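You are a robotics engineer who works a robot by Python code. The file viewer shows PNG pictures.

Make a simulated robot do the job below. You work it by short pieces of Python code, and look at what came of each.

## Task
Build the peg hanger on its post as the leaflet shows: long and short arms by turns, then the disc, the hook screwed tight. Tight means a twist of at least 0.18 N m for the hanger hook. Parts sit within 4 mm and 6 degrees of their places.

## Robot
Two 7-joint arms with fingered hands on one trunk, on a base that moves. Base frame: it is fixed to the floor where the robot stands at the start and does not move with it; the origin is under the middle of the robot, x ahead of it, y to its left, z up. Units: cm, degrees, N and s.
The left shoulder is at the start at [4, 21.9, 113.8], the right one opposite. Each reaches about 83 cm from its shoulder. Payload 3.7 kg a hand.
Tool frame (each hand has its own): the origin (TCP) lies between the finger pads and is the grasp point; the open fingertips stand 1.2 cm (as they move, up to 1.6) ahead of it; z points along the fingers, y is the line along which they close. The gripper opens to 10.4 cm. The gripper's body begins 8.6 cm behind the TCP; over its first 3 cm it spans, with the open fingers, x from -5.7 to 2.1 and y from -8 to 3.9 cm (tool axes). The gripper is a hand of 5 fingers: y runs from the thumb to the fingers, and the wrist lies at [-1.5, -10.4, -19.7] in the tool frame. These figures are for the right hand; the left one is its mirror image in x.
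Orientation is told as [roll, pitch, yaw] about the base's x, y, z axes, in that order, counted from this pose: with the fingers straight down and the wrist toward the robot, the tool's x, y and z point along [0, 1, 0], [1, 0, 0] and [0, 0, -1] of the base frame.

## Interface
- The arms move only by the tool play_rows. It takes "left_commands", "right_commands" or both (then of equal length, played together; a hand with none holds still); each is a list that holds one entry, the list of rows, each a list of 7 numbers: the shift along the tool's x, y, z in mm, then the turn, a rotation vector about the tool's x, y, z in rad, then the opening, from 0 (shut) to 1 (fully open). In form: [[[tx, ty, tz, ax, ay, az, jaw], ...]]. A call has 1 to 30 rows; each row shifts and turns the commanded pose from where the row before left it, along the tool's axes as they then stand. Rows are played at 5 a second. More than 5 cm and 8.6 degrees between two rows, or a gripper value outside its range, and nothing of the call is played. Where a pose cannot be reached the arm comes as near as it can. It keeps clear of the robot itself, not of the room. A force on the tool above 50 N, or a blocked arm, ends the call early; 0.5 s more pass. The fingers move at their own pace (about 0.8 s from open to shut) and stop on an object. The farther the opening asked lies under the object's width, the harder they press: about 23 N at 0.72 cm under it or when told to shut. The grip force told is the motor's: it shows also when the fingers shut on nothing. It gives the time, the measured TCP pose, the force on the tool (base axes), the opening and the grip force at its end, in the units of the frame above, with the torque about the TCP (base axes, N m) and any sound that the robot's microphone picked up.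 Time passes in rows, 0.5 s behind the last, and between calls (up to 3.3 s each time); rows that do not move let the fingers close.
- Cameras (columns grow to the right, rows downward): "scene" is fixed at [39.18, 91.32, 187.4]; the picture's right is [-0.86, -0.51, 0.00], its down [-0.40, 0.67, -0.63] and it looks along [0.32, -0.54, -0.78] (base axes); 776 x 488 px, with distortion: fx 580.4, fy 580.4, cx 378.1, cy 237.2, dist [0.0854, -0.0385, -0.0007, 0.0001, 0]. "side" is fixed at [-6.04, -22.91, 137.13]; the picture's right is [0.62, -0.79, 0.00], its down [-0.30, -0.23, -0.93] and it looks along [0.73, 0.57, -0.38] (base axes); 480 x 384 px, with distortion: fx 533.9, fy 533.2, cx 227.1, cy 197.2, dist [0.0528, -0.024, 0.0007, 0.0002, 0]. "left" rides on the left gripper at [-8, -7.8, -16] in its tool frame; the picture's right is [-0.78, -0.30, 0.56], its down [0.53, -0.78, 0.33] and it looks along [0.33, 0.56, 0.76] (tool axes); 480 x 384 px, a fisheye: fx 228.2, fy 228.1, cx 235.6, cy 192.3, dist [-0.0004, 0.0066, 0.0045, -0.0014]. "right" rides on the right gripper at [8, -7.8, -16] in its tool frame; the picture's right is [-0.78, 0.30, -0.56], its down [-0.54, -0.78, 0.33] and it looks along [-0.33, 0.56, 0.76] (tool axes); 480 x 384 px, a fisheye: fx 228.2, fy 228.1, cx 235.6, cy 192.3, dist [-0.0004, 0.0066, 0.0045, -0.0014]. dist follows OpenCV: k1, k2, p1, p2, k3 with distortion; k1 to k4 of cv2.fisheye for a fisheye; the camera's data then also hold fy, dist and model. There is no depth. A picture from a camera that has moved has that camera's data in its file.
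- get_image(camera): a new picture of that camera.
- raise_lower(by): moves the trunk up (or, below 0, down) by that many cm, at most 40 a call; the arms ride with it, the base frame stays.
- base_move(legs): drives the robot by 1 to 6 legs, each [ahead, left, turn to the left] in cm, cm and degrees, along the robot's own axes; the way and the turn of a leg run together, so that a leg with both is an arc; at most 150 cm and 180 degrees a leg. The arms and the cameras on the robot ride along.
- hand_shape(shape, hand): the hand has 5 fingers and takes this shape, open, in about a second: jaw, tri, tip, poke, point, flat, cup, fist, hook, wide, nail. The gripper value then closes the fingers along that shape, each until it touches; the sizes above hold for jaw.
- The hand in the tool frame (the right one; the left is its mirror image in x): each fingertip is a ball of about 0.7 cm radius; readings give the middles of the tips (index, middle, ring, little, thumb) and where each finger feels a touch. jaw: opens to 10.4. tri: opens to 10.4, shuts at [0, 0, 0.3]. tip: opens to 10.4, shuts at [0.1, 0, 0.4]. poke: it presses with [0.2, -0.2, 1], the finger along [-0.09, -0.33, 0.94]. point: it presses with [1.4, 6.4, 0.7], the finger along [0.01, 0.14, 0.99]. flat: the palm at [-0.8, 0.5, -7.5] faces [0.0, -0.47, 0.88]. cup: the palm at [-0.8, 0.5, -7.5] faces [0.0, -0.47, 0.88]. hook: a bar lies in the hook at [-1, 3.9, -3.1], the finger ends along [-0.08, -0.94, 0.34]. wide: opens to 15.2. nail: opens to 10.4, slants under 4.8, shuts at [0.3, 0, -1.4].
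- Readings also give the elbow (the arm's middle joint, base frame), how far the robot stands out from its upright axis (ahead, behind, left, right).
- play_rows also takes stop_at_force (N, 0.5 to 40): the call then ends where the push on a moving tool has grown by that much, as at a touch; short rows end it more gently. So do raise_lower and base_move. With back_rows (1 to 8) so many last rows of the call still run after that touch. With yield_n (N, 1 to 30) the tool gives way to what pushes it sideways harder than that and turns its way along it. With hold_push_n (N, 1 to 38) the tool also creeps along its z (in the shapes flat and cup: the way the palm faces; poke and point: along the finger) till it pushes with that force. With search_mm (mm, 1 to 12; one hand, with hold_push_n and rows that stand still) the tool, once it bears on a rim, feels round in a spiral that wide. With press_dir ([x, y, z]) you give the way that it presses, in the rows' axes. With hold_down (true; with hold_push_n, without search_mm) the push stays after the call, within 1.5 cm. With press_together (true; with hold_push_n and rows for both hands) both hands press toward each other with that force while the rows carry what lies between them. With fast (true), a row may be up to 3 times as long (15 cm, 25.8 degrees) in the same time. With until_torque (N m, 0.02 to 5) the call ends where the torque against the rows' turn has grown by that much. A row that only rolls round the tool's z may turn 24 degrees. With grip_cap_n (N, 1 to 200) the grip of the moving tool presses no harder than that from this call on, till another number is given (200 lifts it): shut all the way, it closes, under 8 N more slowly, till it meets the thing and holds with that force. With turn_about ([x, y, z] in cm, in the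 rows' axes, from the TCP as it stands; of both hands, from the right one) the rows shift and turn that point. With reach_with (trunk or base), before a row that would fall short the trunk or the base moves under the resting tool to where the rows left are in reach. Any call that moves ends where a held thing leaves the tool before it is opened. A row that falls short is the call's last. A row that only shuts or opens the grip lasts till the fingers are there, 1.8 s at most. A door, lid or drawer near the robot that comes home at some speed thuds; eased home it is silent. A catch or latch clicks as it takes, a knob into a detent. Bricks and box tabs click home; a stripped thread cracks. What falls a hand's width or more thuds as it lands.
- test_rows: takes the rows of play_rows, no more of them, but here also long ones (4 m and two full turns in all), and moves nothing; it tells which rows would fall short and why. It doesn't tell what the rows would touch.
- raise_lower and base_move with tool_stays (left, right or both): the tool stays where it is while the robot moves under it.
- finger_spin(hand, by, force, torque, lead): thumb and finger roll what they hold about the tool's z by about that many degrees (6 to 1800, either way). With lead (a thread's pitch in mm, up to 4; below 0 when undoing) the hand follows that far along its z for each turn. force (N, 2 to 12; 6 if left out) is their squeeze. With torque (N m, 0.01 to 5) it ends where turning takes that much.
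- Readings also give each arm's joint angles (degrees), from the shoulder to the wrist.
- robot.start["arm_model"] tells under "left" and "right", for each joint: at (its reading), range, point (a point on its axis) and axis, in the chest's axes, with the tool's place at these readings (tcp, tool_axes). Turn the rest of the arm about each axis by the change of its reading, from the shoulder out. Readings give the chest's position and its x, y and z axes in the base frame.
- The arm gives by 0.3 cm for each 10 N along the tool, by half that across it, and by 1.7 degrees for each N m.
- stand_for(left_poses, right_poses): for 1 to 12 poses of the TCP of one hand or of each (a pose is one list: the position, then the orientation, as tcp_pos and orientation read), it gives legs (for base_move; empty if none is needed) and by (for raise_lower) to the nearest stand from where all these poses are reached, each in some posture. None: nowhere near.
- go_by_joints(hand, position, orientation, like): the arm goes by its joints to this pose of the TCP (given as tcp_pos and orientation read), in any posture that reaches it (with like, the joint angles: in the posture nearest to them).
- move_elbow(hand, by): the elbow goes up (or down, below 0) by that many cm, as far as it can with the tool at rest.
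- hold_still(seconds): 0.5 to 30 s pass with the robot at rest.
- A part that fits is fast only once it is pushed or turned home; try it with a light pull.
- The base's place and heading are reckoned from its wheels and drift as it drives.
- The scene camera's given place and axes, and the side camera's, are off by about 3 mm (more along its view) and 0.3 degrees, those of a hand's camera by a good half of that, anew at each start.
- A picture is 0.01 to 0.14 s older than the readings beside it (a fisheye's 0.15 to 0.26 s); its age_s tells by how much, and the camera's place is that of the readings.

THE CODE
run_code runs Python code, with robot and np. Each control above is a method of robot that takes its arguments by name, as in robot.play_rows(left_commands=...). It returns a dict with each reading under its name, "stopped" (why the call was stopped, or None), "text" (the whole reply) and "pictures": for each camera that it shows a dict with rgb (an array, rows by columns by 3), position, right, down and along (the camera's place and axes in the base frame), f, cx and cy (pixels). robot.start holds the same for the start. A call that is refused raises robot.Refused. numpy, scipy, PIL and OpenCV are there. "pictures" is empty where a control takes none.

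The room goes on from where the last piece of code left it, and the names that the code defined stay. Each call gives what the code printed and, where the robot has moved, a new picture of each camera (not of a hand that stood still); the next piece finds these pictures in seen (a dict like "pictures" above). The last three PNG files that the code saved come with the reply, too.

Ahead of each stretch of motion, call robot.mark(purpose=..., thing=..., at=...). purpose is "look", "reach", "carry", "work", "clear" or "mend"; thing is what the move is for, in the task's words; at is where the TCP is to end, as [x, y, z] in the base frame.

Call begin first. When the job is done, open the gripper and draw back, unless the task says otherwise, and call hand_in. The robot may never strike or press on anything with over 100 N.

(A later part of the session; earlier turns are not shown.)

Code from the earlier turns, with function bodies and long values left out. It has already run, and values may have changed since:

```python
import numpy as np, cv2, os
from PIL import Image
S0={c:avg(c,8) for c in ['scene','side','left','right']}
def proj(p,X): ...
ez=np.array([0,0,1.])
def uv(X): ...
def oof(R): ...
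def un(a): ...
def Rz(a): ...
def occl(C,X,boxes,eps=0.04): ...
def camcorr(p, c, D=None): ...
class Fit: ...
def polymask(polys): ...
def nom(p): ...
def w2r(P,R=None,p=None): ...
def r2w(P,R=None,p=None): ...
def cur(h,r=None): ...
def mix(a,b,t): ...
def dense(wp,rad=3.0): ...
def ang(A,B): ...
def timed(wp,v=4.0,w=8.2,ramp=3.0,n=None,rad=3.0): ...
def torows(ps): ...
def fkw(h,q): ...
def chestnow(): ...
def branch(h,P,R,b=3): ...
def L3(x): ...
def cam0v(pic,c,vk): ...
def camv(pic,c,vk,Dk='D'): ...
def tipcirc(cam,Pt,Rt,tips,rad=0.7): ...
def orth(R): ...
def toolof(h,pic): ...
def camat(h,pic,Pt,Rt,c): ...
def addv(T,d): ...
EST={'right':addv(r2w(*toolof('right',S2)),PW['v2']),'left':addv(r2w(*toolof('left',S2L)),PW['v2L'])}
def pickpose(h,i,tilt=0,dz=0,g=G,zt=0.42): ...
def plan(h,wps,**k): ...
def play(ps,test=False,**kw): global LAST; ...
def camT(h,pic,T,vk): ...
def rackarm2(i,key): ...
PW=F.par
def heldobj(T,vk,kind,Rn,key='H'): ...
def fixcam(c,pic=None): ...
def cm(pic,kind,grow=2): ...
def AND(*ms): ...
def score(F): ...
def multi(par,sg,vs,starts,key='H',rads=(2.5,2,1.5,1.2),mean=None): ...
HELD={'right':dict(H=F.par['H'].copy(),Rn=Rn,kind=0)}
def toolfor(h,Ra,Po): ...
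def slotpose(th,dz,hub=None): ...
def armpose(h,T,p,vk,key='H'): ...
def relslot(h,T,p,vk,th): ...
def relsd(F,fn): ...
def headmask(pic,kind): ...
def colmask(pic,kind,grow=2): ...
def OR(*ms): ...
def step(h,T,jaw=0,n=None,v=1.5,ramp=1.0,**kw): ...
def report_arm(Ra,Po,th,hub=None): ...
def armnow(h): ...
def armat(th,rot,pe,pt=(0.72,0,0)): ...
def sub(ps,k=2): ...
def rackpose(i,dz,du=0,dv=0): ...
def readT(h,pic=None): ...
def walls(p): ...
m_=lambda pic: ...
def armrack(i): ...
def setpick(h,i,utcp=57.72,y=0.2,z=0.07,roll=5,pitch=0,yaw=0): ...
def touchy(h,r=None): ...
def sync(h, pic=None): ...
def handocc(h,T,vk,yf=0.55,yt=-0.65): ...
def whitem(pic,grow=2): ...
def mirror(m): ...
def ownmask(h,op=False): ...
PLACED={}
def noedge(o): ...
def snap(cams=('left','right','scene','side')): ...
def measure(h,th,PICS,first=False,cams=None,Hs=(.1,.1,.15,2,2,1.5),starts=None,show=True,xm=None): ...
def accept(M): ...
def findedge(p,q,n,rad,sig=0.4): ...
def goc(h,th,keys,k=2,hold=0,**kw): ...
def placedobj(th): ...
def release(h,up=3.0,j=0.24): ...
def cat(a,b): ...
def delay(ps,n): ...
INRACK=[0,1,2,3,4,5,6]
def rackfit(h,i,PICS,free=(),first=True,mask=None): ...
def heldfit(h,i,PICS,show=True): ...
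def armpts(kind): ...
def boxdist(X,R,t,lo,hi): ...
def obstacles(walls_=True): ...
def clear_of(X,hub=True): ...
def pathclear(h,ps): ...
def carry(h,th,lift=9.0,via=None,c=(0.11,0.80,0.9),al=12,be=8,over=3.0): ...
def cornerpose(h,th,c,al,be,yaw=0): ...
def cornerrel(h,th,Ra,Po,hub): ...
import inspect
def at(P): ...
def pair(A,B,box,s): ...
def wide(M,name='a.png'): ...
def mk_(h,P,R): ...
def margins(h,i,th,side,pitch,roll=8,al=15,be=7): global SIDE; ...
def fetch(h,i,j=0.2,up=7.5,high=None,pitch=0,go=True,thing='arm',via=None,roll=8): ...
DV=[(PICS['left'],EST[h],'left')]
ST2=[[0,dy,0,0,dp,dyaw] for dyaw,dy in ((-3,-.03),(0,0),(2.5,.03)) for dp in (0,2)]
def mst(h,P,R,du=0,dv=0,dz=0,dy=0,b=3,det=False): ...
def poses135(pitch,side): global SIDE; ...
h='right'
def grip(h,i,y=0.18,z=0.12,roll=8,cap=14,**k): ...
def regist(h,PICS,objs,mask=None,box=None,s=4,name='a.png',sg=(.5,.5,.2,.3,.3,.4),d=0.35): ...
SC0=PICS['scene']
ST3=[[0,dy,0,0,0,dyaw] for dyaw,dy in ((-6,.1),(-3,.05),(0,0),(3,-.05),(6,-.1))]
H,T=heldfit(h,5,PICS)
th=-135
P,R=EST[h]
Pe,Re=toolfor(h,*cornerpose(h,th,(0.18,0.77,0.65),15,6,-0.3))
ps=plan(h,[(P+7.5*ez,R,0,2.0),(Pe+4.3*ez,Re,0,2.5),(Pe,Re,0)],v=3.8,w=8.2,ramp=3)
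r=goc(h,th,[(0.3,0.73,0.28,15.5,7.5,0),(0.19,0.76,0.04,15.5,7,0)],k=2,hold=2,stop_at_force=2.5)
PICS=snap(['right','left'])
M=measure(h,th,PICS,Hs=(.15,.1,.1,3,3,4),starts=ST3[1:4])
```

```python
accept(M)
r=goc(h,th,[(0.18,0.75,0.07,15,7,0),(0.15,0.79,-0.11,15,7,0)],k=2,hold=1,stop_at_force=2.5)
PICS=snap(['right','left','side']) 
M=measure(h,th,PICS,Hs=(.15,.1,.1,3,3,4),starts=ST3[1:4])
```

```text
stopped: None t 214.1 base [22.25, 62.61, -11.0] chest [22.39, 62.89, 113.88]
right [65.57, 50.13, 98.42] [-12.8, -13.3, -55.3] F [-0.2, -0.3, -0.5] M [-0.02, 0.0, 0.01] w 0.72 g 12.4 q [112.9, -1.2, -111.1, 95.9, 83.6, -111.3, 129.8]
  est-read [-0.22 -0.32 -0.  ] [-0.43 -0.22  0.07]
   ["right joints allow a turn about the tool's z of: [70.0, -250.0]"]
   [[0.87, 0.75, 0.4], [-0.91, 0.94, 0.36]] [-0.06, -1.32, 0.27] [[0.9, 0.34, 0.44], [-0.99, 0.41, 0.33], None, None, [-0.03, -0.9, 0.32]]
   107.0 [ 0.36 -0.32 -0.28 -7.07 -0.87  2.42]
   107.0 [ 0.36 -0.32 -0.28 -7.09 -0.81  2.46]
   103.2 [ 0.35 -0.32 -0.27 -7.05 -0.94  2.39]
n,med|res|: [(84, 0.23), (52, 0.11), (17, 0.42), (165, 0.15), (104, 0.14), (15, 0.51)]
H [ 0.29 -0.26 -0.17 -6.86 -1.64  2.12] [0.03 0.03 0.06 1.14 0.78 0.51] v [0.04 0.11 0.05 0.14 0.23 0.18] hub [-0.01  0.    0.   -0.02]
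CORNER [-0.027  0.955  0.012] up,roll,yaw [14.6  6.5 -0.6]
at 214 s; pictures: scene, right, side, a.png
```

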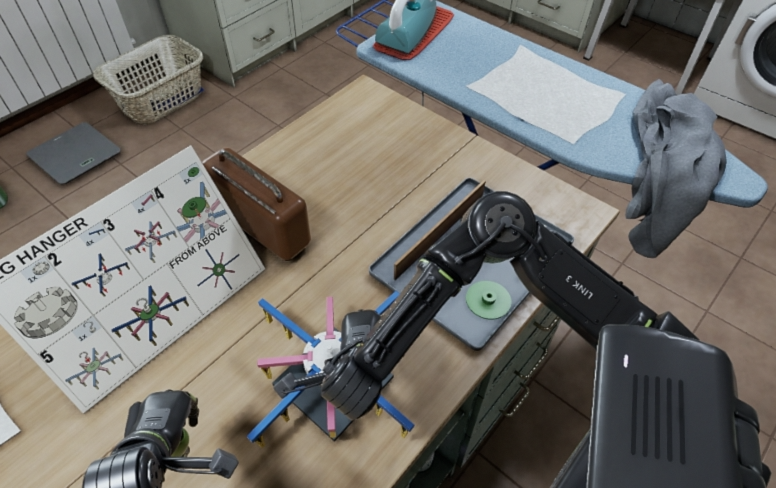

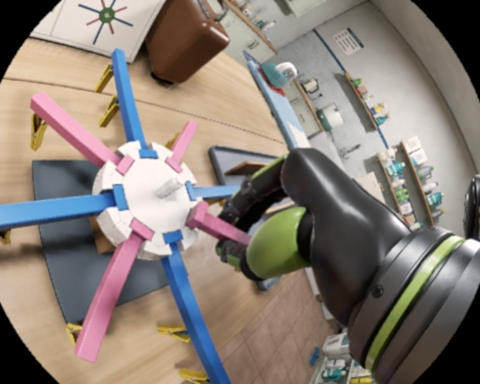

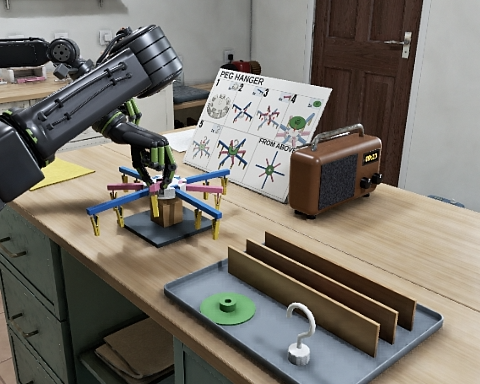

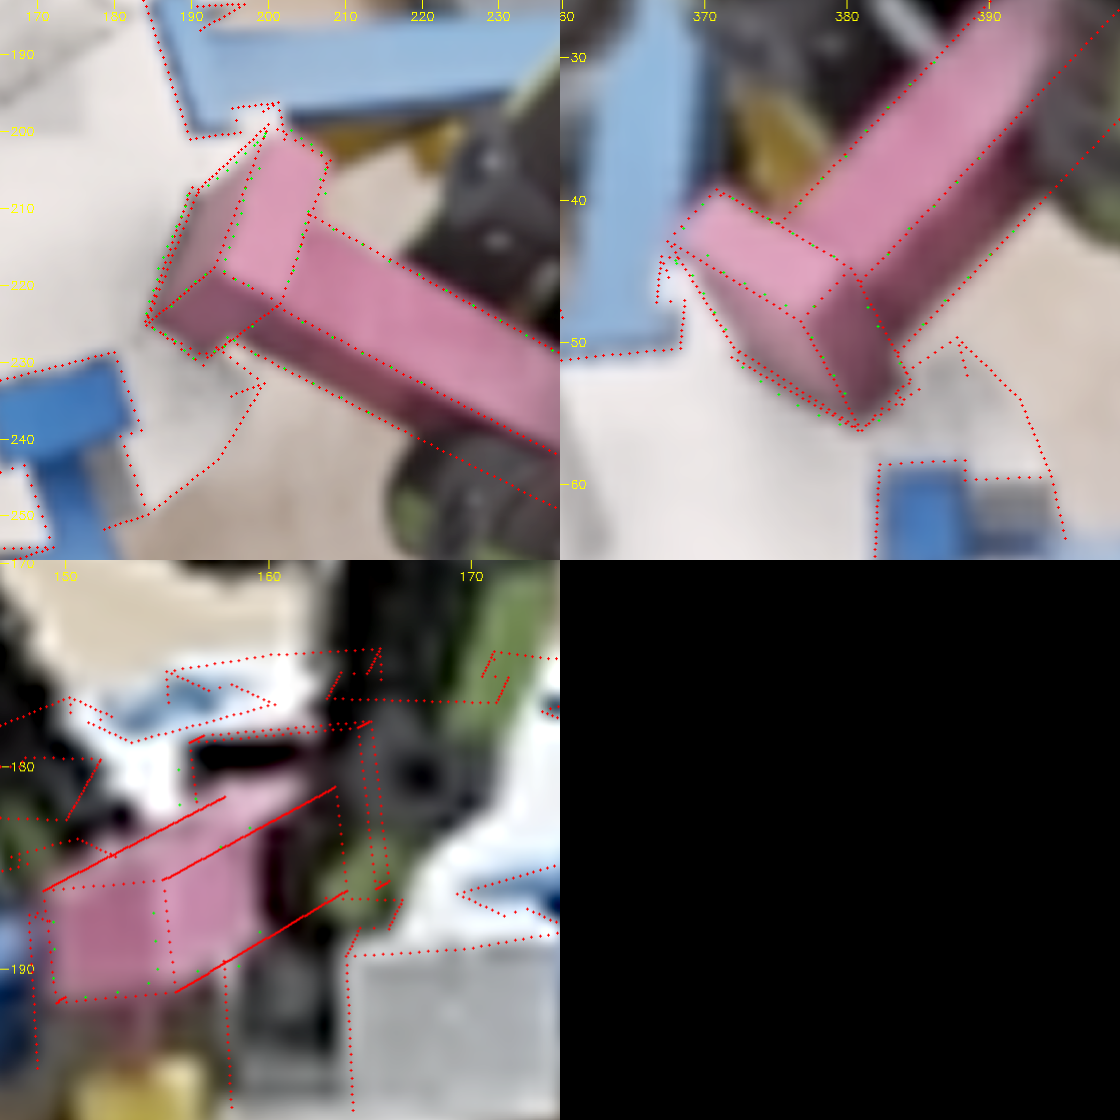

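```python
accept(M)
r=goc(h,th,[(0.08,0.85,-0.01,15,6.5,-0.3),(0.06,0.86,-0.16,15,6.5,0),(0.03,0.88,-0.26,12.5,6,0)],k=2,hold=1,stop_at_force=2.5)
PICS=snap(['right','left','side']) 
M=measure(h,th,PICS,Hs=(.15,.1,.1,3,3,4),starts=ST2)
```

```text
stopped: None t 215.7 base [22.25, 62.61, -11.0] chest [22.55, 62.87, 113.81]
right [65.25, 49.77, 98.03] [-10.7, -13.0, -56.3] F [0.4, -0.4, -0.3] M [0.03, -0.06, -0.01] w 0.78 g 11.8 q [114.5, -1.0, -113.0, 97.6, 84.9, -108.3, 132.6]
  est-read [0.07 0.04 0.02] [-0.13  0.02  0.25]
   ["right joints allow a turn about the tool's z of: [60.0, -270.0]"]
   [[0.87, 0.75, 0.4], [-0.89, 0.75, 0.29]] [-0.02, -1.31, 0.34] [[0.95, 0.31, 0.45], [-0.91, 0.39, 0.15], None, None, [-0.03, -0.88, 0.3]]
   104.9 [ 0.32 -0.33 -0.28 -6.09 -2.35  1.27]
   104.9 [ 0.32 -0.33 -0.28 -6.09 -2.34  1.28]
   103.3 [ 0.32 -0.33 -0.28 -6.13 -2.41  1.25]
   103.3 [ 0.31 -0.33 -0.28 -6.13 -2.42  1.25]
   103.2 [ 0.31 -0.33 -0.27 -6.17 -2.47  1.22]
   104.4 [ 0.32 -0.34 -0.3  -6.32 -2.29  1.34]
n,med|res|: [(72, 0.22), (47, 0.11), (18, 0.36), (164, 0.14), (99, 0.14), (13, 0.46)]
H [ 0.29 -0.3  -0.24 -6.1  -2.68  1.24] [0.03 0.03 0.05 1.29 0.66 0.55] v [-0.04 -0.01  0.   -0.27  0.22  0.05] hub [-0.01 -0.01  0.   -0.01]
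CORNER [ 0.059  0.878 -0.291] up,roll,yaw [13.8  6.9  0.8]
at 216 s; pictures: scene, right, side, a.png
```

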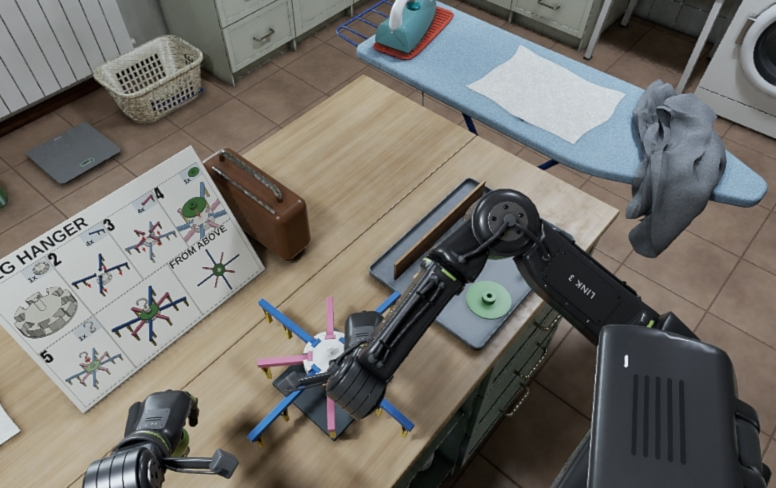

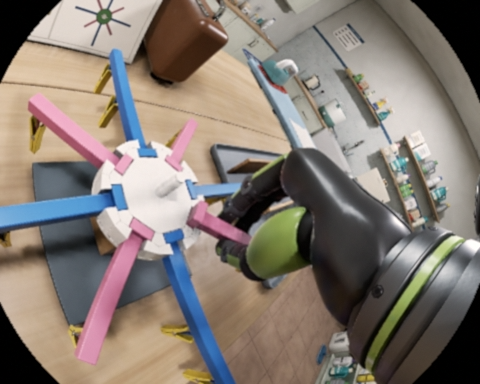

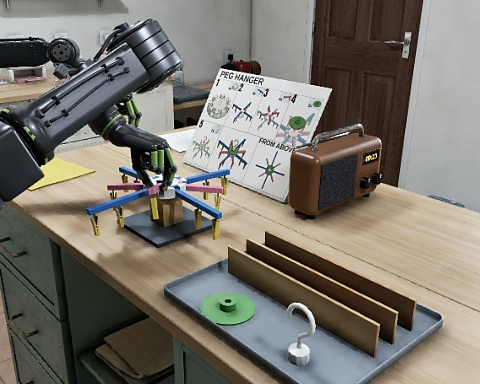

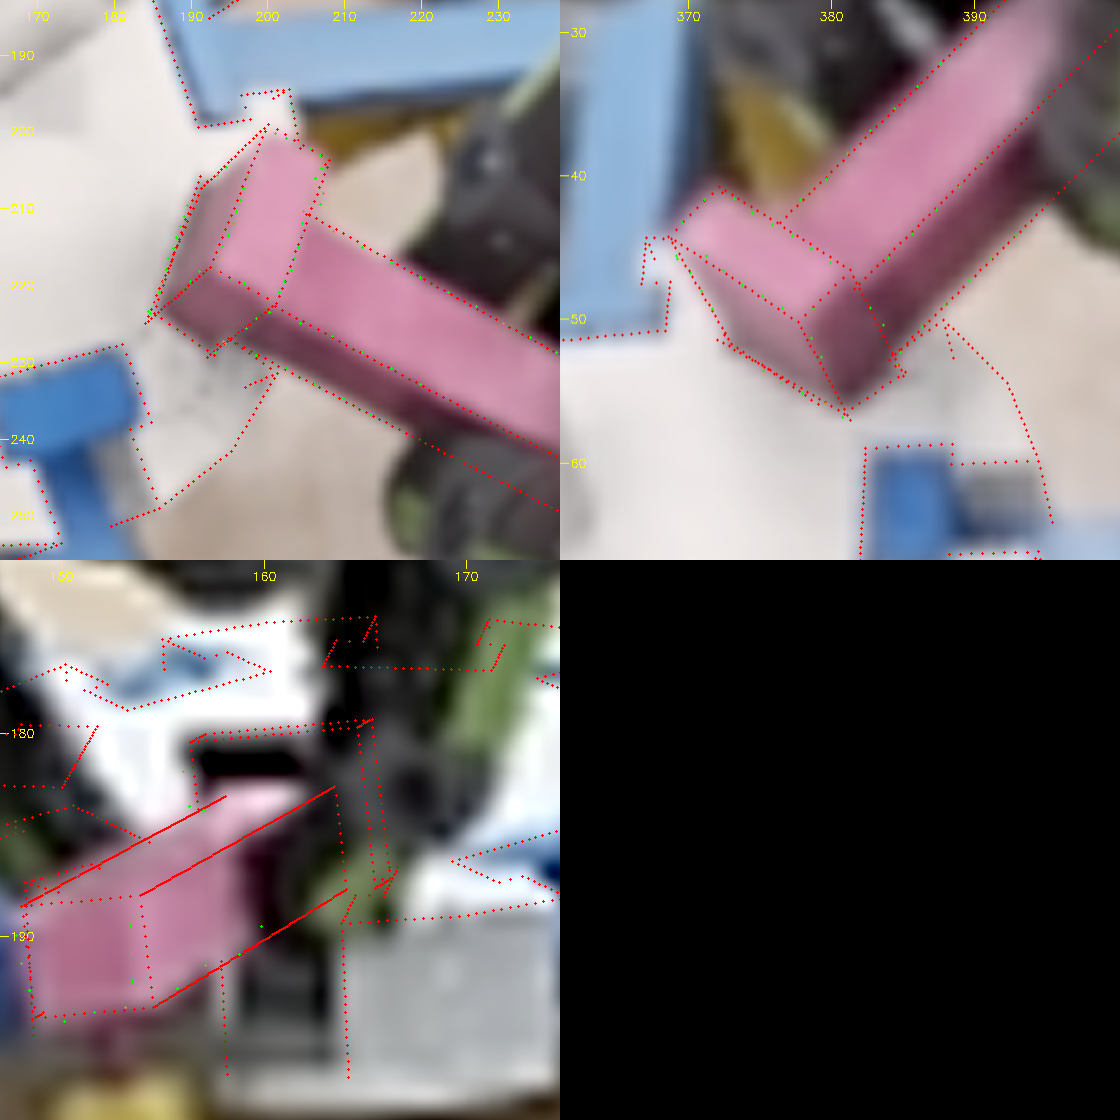

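```python
accept(M)
r=goc(h,th,[(0.035,0.885,-0.37,9,5,0.2),(0.03,0.885,-0.50,5,2.5,0),(0.03,0.885,-0.68,2,0.8,0),(0.03,0.885,-1.1,0.5,0,0)],k=2,hold=2,stop_at_force=3)
PICS=snap(['right','left','side']) 
M=measure(h,th,PICS,Hs=(.15,.1,.1,3,3,4),starts=ST2)
```

```text
stopped: None t 217.9 base [22.25, 62.61, -11.0] chest [22.55, 62.82, 113.65]
right [65.19, 49.55, 96.1] [2.8, -5.8, -57.9] F [-0.1, 0.1, -0.4] M [0.03, -0.02, 0.01] w 0.78 g 12.1 q [113.7, 8.1, -111.7, 108.4, 79.1, -98.7, 143.5]
  est-read [0.05 0.05 0.15] [-0.53  0.31  0.51]
   ["right joints allow a turn about the tool's z of: [70.0, -100.0]"]
   [[0.87, 0.75, 0.4], [-0.89, 0.75, 0.29]] [-0.02, -1.31, 0.34] [[0.87, 0.3, 0.43], [-0.87, 0.42, 0.23], None, None, [-0.02, -0.95, 0.41]]
   80.7 [ 0.35 -0.34 -0.3  -5.7  -4.26  1.51]
   81.0 [ 0.35 -0.34 -0.3  -5.65 -4.27  1.49]
   80.7 [ 0.35 -0.34 -0.3  -5.61 -4.25  1.51]
   81.1 [ 0.35 -0.34 -0.3  -5.65 -4.28  1.5 ]
   80.2 [ 0.35 -0.34 -0.3  -5.58 -4.2   1.52]
   81.0 [ 0.35 -0.34 -0.3  -5.65 -4.28  1.5 ]
n,med|res|: [(51, 0.15), (29, 0.13), (28, 0.14), (159, 0.12), (99, 0.13), (1, 0.25)]
H [ 0.31 -0.32 -0.26 -5.56 -4.3   1.41] [0.04 0.03 0.05 1.41 0.81 0.55] v [ 0.09  0.08 -0.09  0.42 -0.34 -0.12] hub [0.04 0.04 0.   0.27]
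CORNER [-0.042  0.922 -1.239] up,roll,yaw [1.6 0.4 0.3]
at 218 s; pictures: scene, right, side, a.png
```

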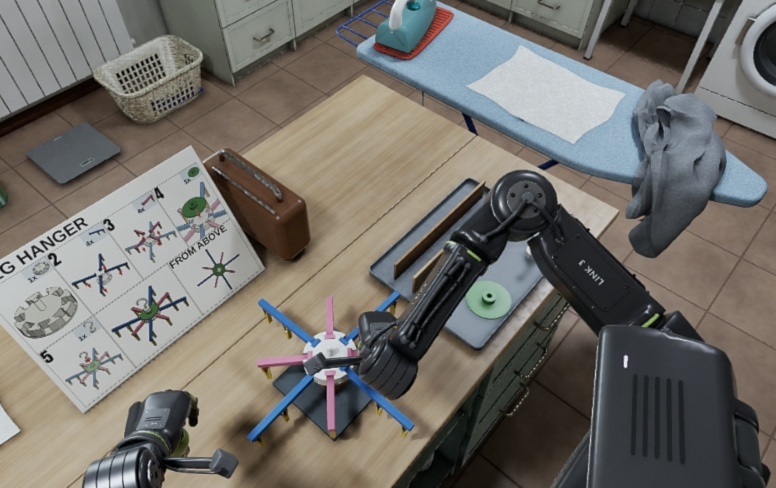

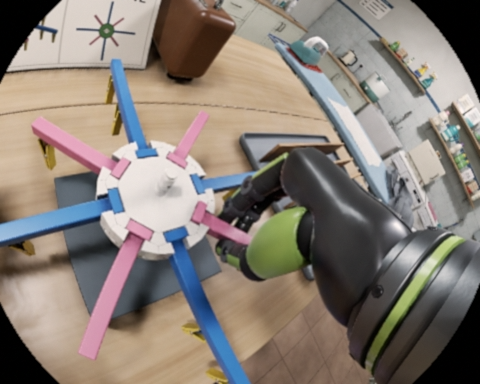

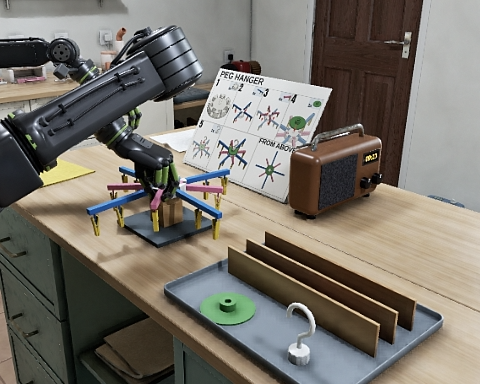

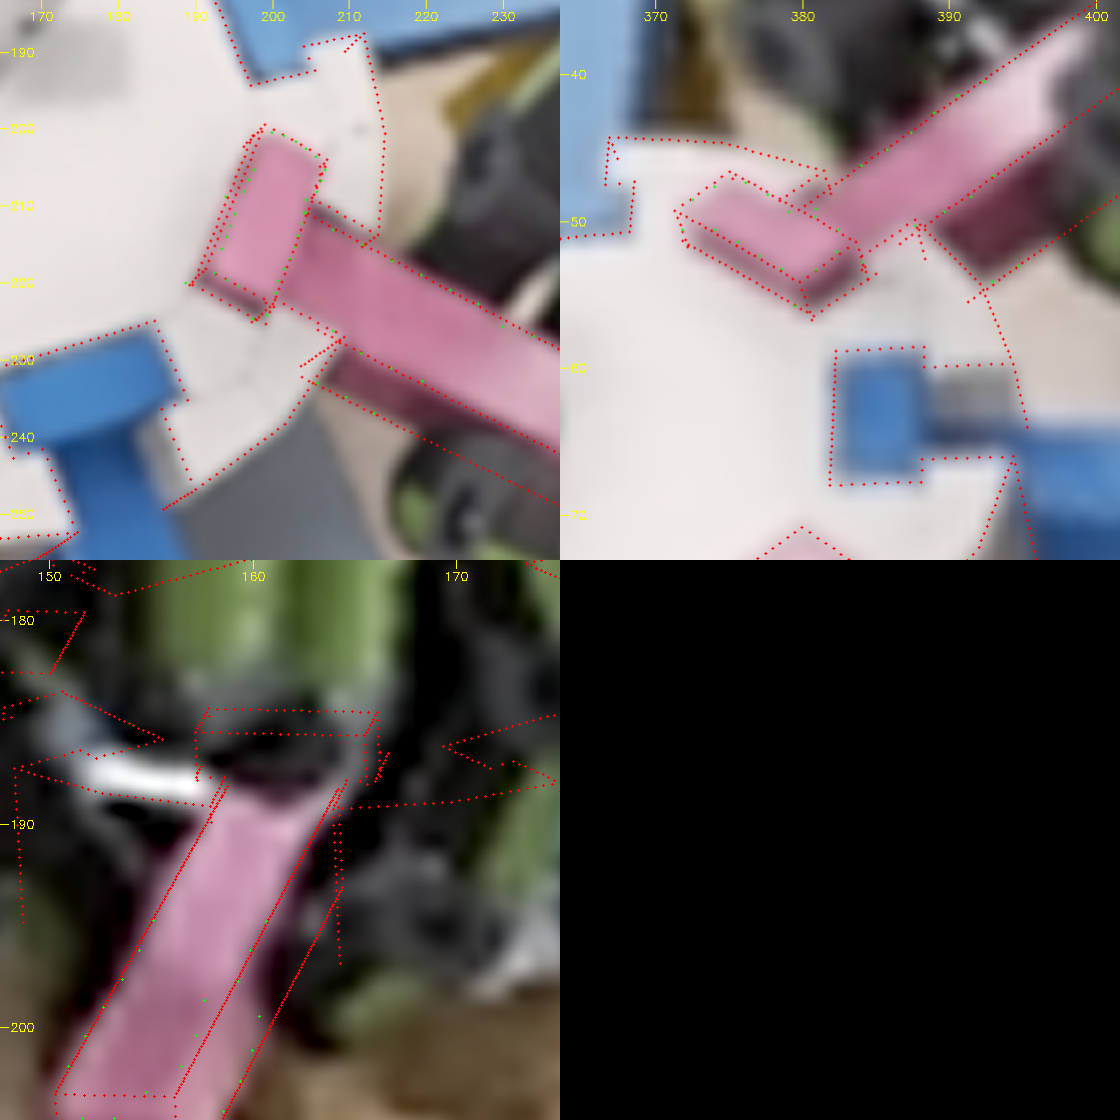

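```python
accept(M)
r=goc(h,th,[(-0.01,0.91,-1.55,1,0.2,0),(-0.01,0.91,-1.80,0.8,0.2,0)],k=2,hold=2,stop_at_force=3.5)
PICS=snap(['right','left','side']) 
M=measure(h,th,PICS,Hs=(.15,.1,.1,3,3,4),starts=ST2)
```

```text
stopped: None t 219.3 base [22.25, 62.61, -11.0] chest [22.52, 62.81, 113.65]
right [65.24, 49.65, 95.51] [3.3, -5.8, -57.4] F [-0.8, -0.8, 1.1] M [0.03, 0.01, -0.03] w 0.78 g 12.1 q [113.0, 8.1, -112.2, 108.9, 78.0, -98.2, 144.1]
  est-read [ 0.08 -0.02  0.03] [ 0.22 -0.19  0.15]
   ["right joints allow a turn about the tool's z of: [40.0, -100.0]"]
   [[0.87, 0.75, 0.4], [-0.89, 0.75, 0.29]] [-0.02, -1.31, 0.34] [[0.91, 0.34, 0.43], [-0.95, 0.42, 0.2], None, None, [0.01, -0.92, 0.25]]
   82.2 [ 0.34 -0.31 -0.28 -4.99 -2.21  0.42]
   82.2 [ 0.34 -0.31 -0.28 -4.99 -2.21  0.42]
   82.1 [ 0.34 -0.31 -0.28 -4.87 -2.22  0.37]
   82.2 [ 0.34 -0.31 -0.28 -4.99 -2.22  0.42]
   82.2 [ 0.34 -0.31 -0.28 -4.99 -2.22  0.42]
   82.2 [ 0.34 -0.31 -0.28 -5.   -2.23  0.42]
n,med|res|: [(46, 0.16), (23, 0.1), (29, 0.13), (168, 0.1), (99, 0.14), (1, 0.29)]
H [ 0.33 -0.31 -0.28 -5.7  -2.64  0.74] [0.04 0.03 0.05 1.48 0.85 0.58] v [-0.    0.06  0.01 -0.15  0.1   0.12] hub [-0.01 -0.01 -0.   -0.12]
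CORNER [-0.093  0.919 -1.677] up,roll,yaw [-0.7  0.1  0.3]
at 219 s; pictures: scene, right, side, a.png
```

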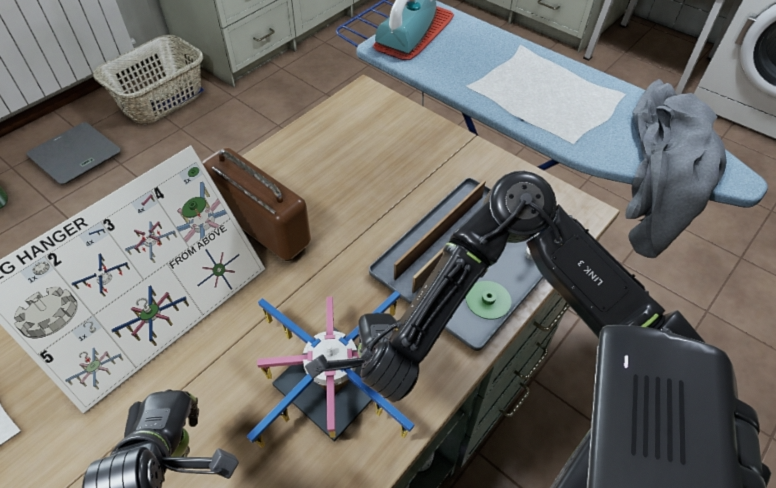

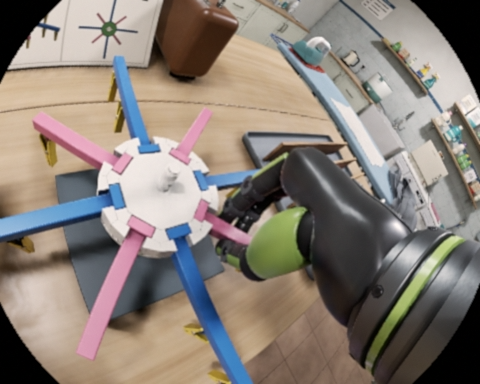

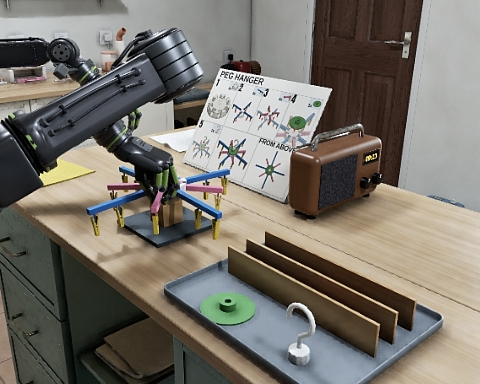

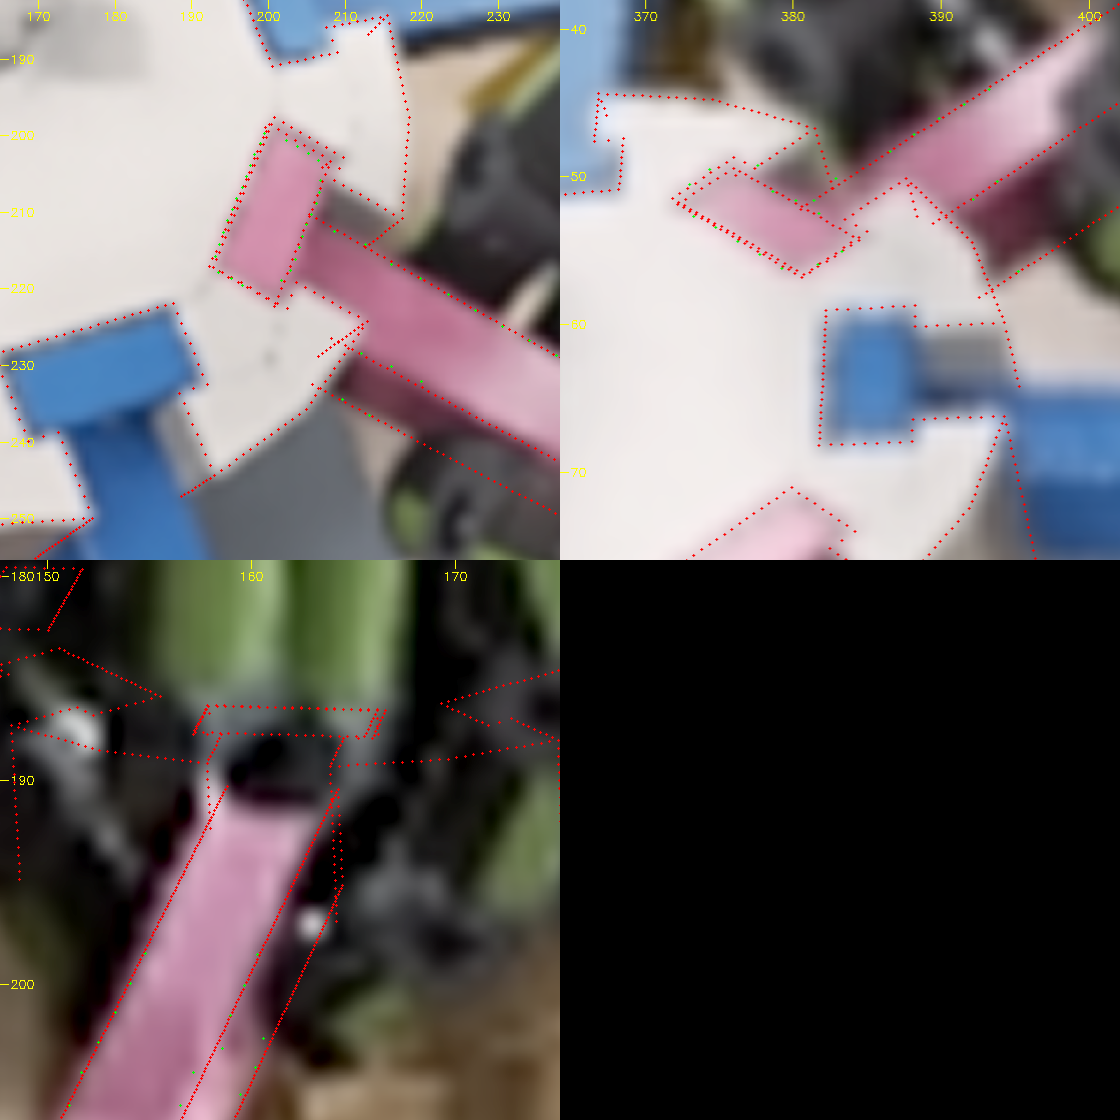

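```python
accept(M); PLACED[-135]=1; STUDV=[(PICS['right'],EST['right'],'right'),(PICS['left'],EST['left'],'left')]; SIDE1=PICS['side']
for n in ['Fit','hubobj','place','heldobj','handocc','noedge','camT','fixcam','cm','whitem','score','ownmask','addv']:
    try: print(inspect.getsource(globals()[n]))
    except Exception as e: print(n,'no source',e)
```

```text
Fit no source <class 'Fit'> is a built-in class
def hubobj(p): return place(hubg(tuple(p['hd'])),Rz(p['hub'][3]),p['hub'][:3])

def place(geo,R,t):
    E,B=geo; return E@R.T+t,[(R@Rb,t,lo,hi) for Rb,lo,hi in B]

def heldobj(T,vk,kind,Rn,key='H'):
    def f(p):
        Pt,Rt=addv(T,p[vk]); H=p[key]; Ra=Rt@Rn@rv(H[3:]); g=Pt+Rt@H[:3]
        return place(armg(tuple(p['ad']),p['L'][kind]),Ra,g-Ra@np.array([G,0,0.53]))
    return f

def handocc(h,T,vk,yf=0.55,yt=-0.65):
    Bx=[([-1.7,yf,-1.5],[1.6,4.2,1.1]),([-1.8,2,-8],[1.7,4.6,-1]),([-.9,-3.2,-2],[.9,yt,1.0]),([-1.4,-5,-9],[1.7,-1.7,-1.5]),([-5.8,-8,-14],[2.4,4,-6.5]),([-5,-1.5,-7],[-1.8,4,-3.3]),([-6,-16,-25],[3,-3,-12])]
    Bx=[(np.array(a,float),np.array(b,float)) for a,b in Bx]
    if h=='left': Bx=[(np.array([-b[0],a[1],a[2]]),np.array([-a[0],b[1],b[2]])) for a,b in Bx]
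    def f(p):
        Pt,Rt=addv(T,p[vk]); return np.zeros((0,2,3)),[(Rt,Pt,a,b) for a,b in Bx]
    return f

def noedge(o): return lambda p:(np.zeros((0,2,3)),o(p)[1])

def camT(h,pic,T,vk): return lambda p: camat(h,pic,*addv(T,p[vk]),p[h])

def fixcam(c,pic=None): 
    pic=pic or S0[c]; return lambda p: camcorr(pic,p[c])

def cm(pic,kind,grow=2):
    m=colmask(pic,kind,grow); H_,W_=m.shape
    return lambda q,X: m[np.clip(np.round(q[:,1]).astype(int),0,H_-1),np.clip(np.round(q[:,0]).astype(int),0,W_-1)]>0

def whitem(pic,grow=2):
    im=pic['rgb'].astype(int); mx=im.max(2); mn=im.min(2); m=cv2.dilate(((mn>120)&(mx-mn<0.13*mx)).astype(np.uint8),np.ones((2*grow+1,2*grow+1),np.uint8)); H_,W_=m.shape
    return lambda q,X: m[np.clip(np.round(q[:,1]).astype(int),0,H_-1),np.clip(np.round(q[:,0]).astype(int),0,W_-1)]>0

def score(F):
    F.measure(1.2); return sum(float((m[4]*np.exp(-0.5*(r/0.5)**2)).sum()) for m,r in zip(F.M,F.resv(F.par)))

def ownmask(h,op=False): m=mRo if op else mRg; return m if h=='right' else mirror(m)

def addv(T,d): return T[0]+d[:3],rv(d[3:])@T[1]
at 219 s; pictures: none, as the robot has not moved
```

```python
print(len(DV),[d[2] for d in DV], PW['hub'])
def crop(pic,cam,X,rad,px=380,gamma=0.9):
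    u=proj(cam,np.array(X))[0]; half=rad*cam['f']/np.linalg.norm(X-cam['position']); s=px/(2*half)
    A=np.array([[s,0,px/2-s*u[0]],[0,s,px/2-s*u[1]]]); im=cv2.warpAffine(pic['rgb'],A,(px,px),flags=cv2.INTER_CUBIC)
    return (255*(im/255.)**gamma).astype(np.uint8),A
def camof(v): return camat(v[2],v[0],*v[1],PW[v[2]])
Xd=np.array([53.21,23.47,87.6]); Xh=np.array([49.69,7.88,91.3]); Xs=PW['hub'][:3]+1.3*ez
r1=[crop(DV[i][0],camof(DV[i]),Xd,5)[0] for i in (1,3,7)]+[crop(SIDE1,camcorr(SIDE1,PW['side']),Xd,5)[0]]
r2=[crop(DV[i][0],camof(DV[i]),Xh,5.5)[0] for i in (5,7,10)]+[crop(SIDE1,camcorr(SIDE1,PW['side']),Xh,5.5)[0]]
r3=[crop(v[0],camof(v),Xs,2.5)[0] for v in STUDV]+[crop(S0[c],camcorr(S0[c],PW[c]),Xs,2.5)[0] for c in ('side','scene')]
Image.fromarray(np.vstack([np.hstack(r) for r in (r1,r2,r3)])).save('a.png')
```

```text
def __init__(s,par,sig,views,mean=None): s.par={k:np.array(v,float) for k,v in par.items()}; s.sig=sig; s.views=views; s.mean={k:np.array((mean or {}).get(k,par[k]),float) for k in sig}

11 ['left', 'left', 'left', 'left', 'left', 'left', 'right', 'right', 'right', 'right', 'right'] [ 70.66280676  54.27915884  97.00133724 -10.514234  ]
at 219 s; pictures: a.png
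```

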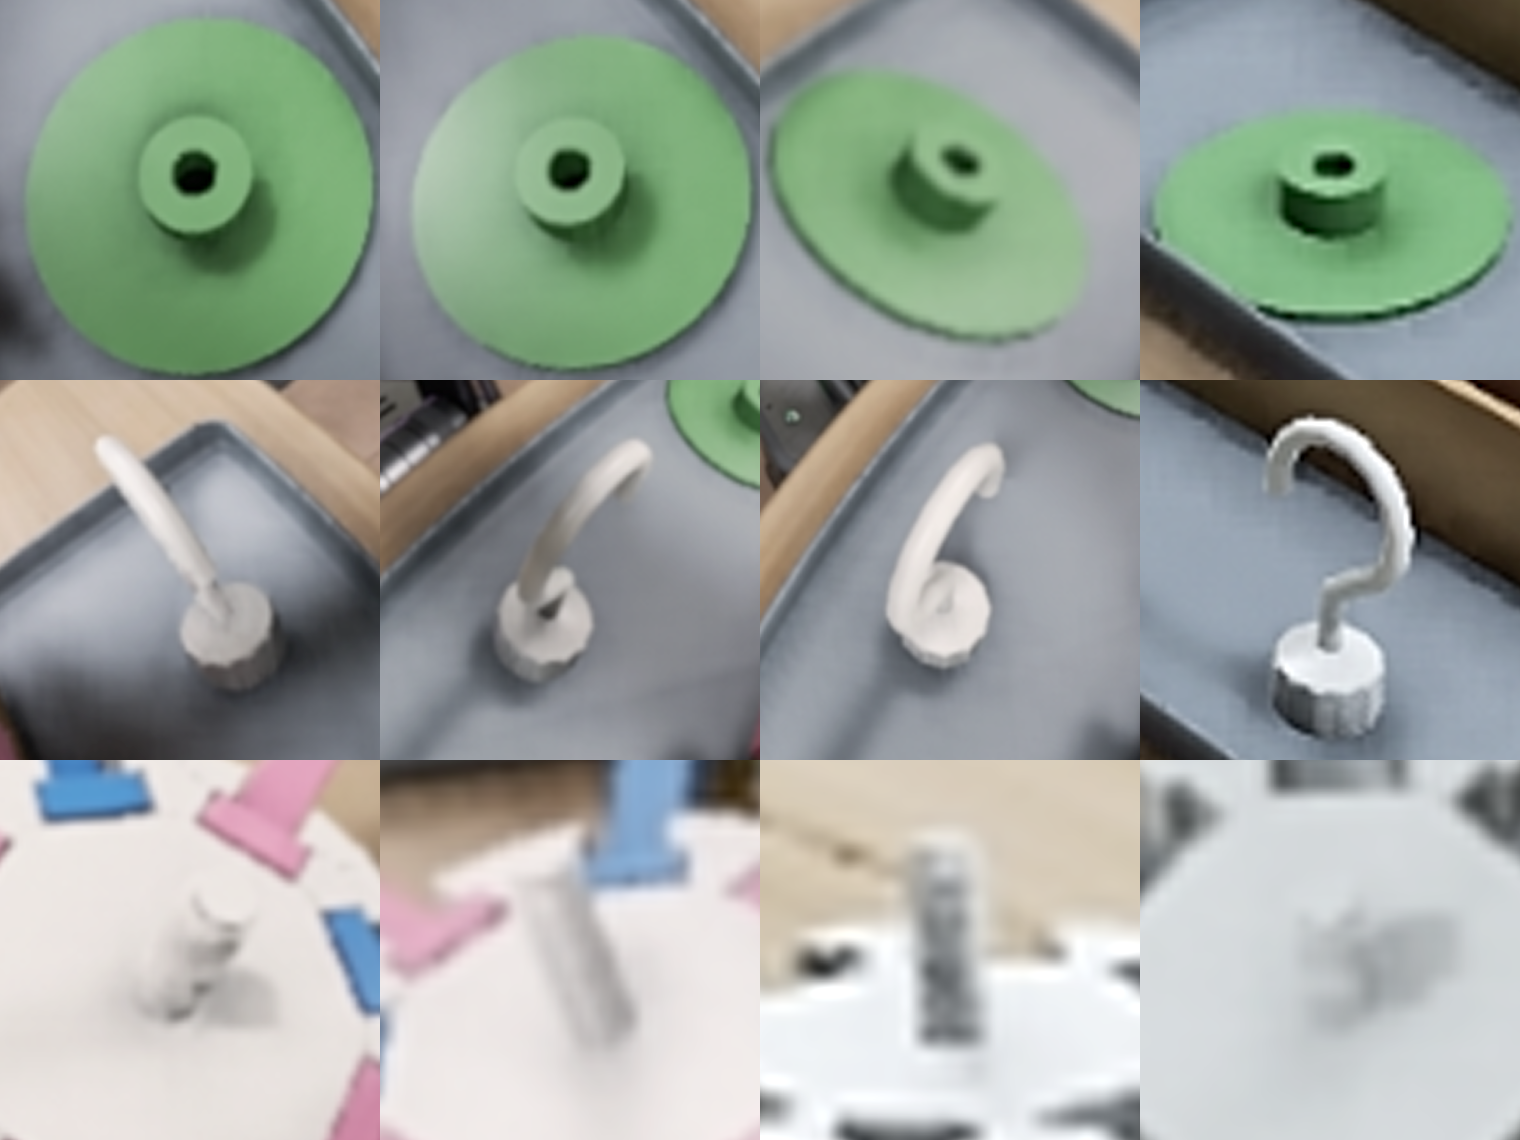

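```python
def segs(X,Tn,cam,px=3.2):
    e=1e-2; l=np.linalg.norm(proj(cam,X+e*Tn)-proj(cam,X),axis=1)/e; d=(np.minimum(px/2/np.maximum(l,1e-6),3))[:,None]*Tn
    return np.stack([X-d,X+d],1)
def circ(c,R,r,z,n):
    a=np.arange(n)*2*np.pi/n; return c+np.c_[r*np.cos(a),r*np.sin(a),np.full(n,z)]@R.T, np.c_[-np.sin(a),np.cos(a),np.zeros(n)]@R.T
def cylocc(cp,X,cyls,eps=0.06):
    out=np.zeros(len(X),bool); D=un(cp-X)
    for c,R,r,z0,z1 in cyls:
        for t in np.r_[np.arange(eps,3,0.05),np.arange(3,14,0.1)]:
            Y=(X+t*D-c)@R; out|=(np.hypot(Y[:,0],Y[:,1])<r-0.02)&(Y[:,2]>z0+0.005)&(Y[:,2]<z1-0.005)
    return out
def cylsil(c,R,r,z0,z1,cp,n):
    v=R.T@(cp-c); v[2]=0; d=np.linalg.norm(v); v/=d; w=np.array([-v[1],v[0],0]); k=min(r/d,0.99); zs=np.linspace(z0,z1,n+2)[1:-1]
    X=np.array([c+R@(r*(k*v+s*np.sqrt(1-k*k)*w)+[0,0,z]) for s in (-1,1) for z in zs]); return X,np.tile(R[:,2],(len(X),1))
def discg(c,R,d,cam):
    Rd,t,rb,hb,rh=d; L=[circ(c,R,Rd,t,90),circ(c,R,Rd,0,90),circ(c,R,rb,hb,30),circ(c,R,rb,t,30),circ(c,R,rh,hb,12),cylsil(c,R,rb,t,hb,cam['position'],2)]
    return segs(np.concatenate([l[0] for l in L]),np.concatenate([l[1] for l in L]),cam),[]
def disccyl(c,R,d): return [(c,R,d[0],0,d[1]),(c,R,d[2],0,d[3])]
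def greenm(pic,grow=1):
    im=cv2.GaussianBlur(pic['rgb'],(0,0),0.7).astype(int); r_,g_,b_=im[...,0],im[...,1],im[...,2]
    m=cv2.dilate(((g_>1.12*r_)&(g_>1.12*b_)&(b_>0.8*r_)&(g_>35)).astype(np.uint8),np.ones((2*grow+1,2*grow+1),np.uint8)); H_,W_=m.shape
    return lambda q,X: m[np.clip(np.round(q[:,1]).astype(int),0,H_-1),np.clip(np.round(q[:,0]).astype(int),0,W_-1)]>0
def showpts(F,i,X0,rad,px=500,gamma=0.9):
    pic,cf,objs,mask=F.views[i]; cam=cf(F.par); im,A=crop(pic,cam,X0,rad,px,gamma); im=np.ascontiguousarray(im)
    G_=[o(F.par) for o in objs]; E=np.concatenate([g[0] for g in G_]); B=sum([g[1] for g in G_],[]); X=np.concatenate([E.mean(1)]+[np.linspace(a,b,int(np.linalg.norm(b-a)*8)) for a,b in E if np.linalg.norm(proj(cam,a)-proj(cam,b))>4.5]); q=proj(cam,X); v=~occl(cam['position'],X,B)
    if mask is not None: v&=mask(q,X)
    for u in q[v]@A[:,:2].T+A[:,2]: cv2.circle(im,(int(round(u[0])),int(round(u[1]))),2,(255,0,0),-1)
    if hasattr(F,'M'):
        for u in F.M[i][2]@A[:,:2].T+A[:,2]: cv2.circle(im,(int(round(u[0])),int(round(u[1]))),1,(0,0,255),-1)
    return im
def grid(ims,nc,name='a.png'):
    ims=list(ims)
    while len(ims)%nc: ims.append(np.zeros_like(ims[0]))
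    Image.fromarray(np.vstack([np.hstack(ims[i:i+nc]) for i in range(0,len(ims),nc)])).save(name)
par=dict(PW); par['dc']=np.array([53.21,23.47,86.9]); par['dd']=np.array([4.55,0.3,1.3,1.5,0.5]); I3=np.eye(3)
cams=[(DV[i][0],camof(DV[i])) for i in (0,1,3,5,7,8)]+[(SIDE1,camcorr(SIDE1,PW['side'])),(SC0,camcorr(SC0,PW['scene']))]
for it in range(3):
    vs=[(pic,(lambda c:lambda p:c)(cam),[(lambda c:lambda p:discg(p['dc'],I3,p['dd'],c))(cam)],(lambda c,pic:lambda q,X:~cylocc(c['position'],X,disccyl(par['dc'],I3,par['dd']))&greenm(pic,3)(q,X))(cam,pic)) for pic,cam in cams]
    F=Fit(par,{'dc':[.3,.3,.3],'dd':[.3,.1,.2,.3,.1]},vs); par=F.solve((4,3,2) if it==0 else (2,1.5,1.2)); print(par['dc'].round(2),par['dd'].round(3))
grid([showpts(F,i,par['dc']+0.5*ez,5,380) for i in range(8)],4)
```

```text
n,med|res|: [(57, 0.17), (86, 0.24), (66, 0.16), (63, 0.44), (57, 0.18), (97, 0.49), (56, 0.48), (44, 0.17)]
[53.01 23.43 87.  ] [4.599 0.29  1.407 1.557 0.565]
n,med|res|: [(111, 0.1), (141, 0.23), (85, 0.14), (110, 0.57), (63, 0.2), (120, 0.59), (54, 0.42), (35, 0.17)]
[53.01 23.44 87.  ] [4.599 0.272 1.4   1.573 0.568]
n,med|res|: [(113, 0.11), (140, 0.22), (85, 0.18), (110, 0.56), (63, 0.2), (123, 0.57), (54, 0.41), (36, 0.18)]
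[53.01 23.44 87.01] [4.599 0.261 1.4   1.563 0.569]
at 219 s; pictures: a.png
```

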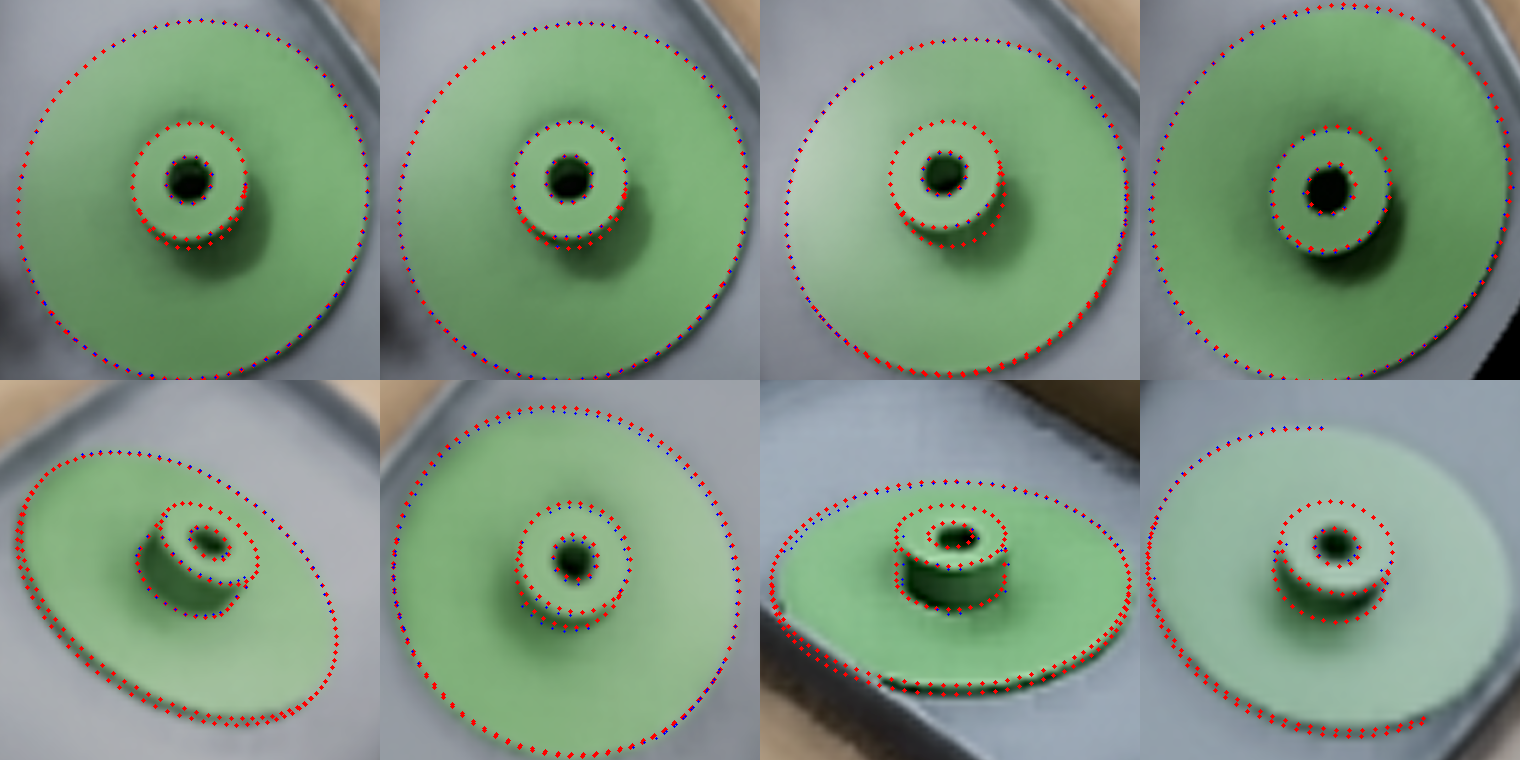

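```python
PW['dc']=par['dc'].copy(); PW['dd']=par['dd'].copy()
def hookline(k):
    rn,hn,rw,z1,zc,Rr,xc,a0,a1=k   # ring plane: local x-z, open side toward -x
    a=np.radians(np.linspace(a0,a1,34)); ring=np.c_[xc+Rr*np.cos(a),0*a,zc+Rr*np.sin(a)]; tr=np.c_[-np.sin(a),0*a,np.cos(a)]
    sh=np.linspace([0,0,hn],[0,0,z1],6)[1:-1]; dg=np.linspace([0,0,z1],ring[0],7)[1:-1]
    return np.vstack([sh,dg,ring[1:]]),np.vstack([np.tile([0,0,1.],(4,1)),np.tile(un(ring[0]-[0,0,z1]),(5,1)),tr[1:]])
def hookg(c,R,k,cam):
    rn,hn,rw=k[:3]; X,Tn=hookline(k); X=c+X@R.T; Tn=Tn@R.T; n=un(np.cross(Tn,X-cam['position']))
    L=[(X+rw*n,Tn),(X-rw*n,Tn),circ(c,R,rn,hn,32),circ(c,R,rn,0,32),cylsil(c,R,rn,0,hn,cam['position'],4)]
    return segs(np.concatenate([l[0] for l in L]),np.concatenate([l[1] for l in L]),cam),[]
def hookocc(cp,X,c,R,k):
    C=hookline(k)[0]; C=np.vstack([C,(C[1:]+C[:-1])/2]); C=c+C@R.T; D=un(cp-X); V=C[None]-X[:,None]; t=(V*D[:,None]).sum(2); d=np.linalg.norm(V-t[...,None]*D[:,None],axis=2)
    return ((t>0.45)&(d<k[2]*0.93)).any(1)|cylocc(cp,X,[(c,R,k[0],0,k[1])])
par=dict(PW); par['hc']=np.array([49.55,7.85,86.95,-102.]); par['hk']=np.array([1.5,1.6,0.3,3.3,6.4,2.28,0,-45,190.])
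cams=[(DV[i][0],camof(DV[i])) for i in (3,5,6,7,9,10)]+[(SIDE1,camcorr(SIDE1,PW['side'])),(SC0,camcorr(SC0,PW['scene']))]
def hviews(par): return [(pic,(lambda c:lambda p:c)(cam),[(lambda c:lambda p:hookg(p['hc'][:3],Rz(p['hc'][3]),p['hk'],c))(cam)],(lambda c:lambda q,X:~hookocc(c['position'],X,par['hc'][:3],Rz(par['hc'][3]),par['hk']))(cam)) for pic,cam in cams]
for it in range(4):
    F=Fit(par,{'hc':[.3,.3,.2,5],'hk':[.2,.3,.05,.3,.4,.3,.2,8,0]},hviews(par)); par=F.solve((3,2.5,2) if it==0 else (2,1.5,1.2)); print(par['hc'].round(2),par['hk'].round(2))
grid([showpts(F,i,par['hc'][:3]+4.3*ez,5.5,380) for i in range(8)],4)
```

```text
n,med|res|: [(65, 0.23), (46, 0.38), (59, 0.27), (45, 0.26), (46, 0.13), (72, 0.19), (88, 0.24), (38, 0.27)]
[  49.58    7.74   87.   -100.63] [  1.52   1.5    0.33   3.77   6.57   2.19   0.03 -37.91 190.  ]
n,med|res|: [(78, 0.21), (57, 0.34), (53, 0.22), (42, 0.2), (50, 0.12), (65, 0.16), (99, 0.25), (38, 0.27)]
[  49.58    7.74   86.99 -100.66] [  1.51   1.5    0.34   3.81   6.56   2.19   0.02 -35.06 190.  ]
n,med|res|: [(77, 0.22), (58, 0.34), (58, 0.23), (42, 0.18), (47, 0.12), (67, 0.17), (97, 0.25), (39, 0.26)]
[  49.58    7.74   86.99 -100.68] [  1.51   1.5    0.34   3.81   6.56   2.2    0.02 -31.8  190.  ]
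n,med|res|: [(76, 0.22), (58, 0.31), (57, 0.22), (42, 0.17), (49, 0.12), (68, 0.17), (93, 0.25), (38, 0.25)]
[  49.58    7.74   86.99 -100.67] [  1.51   1.5    0.34   3.8    6.56   2.21   0.02 -30.29 190.  ]
at 219 s; pictures: a.png
```

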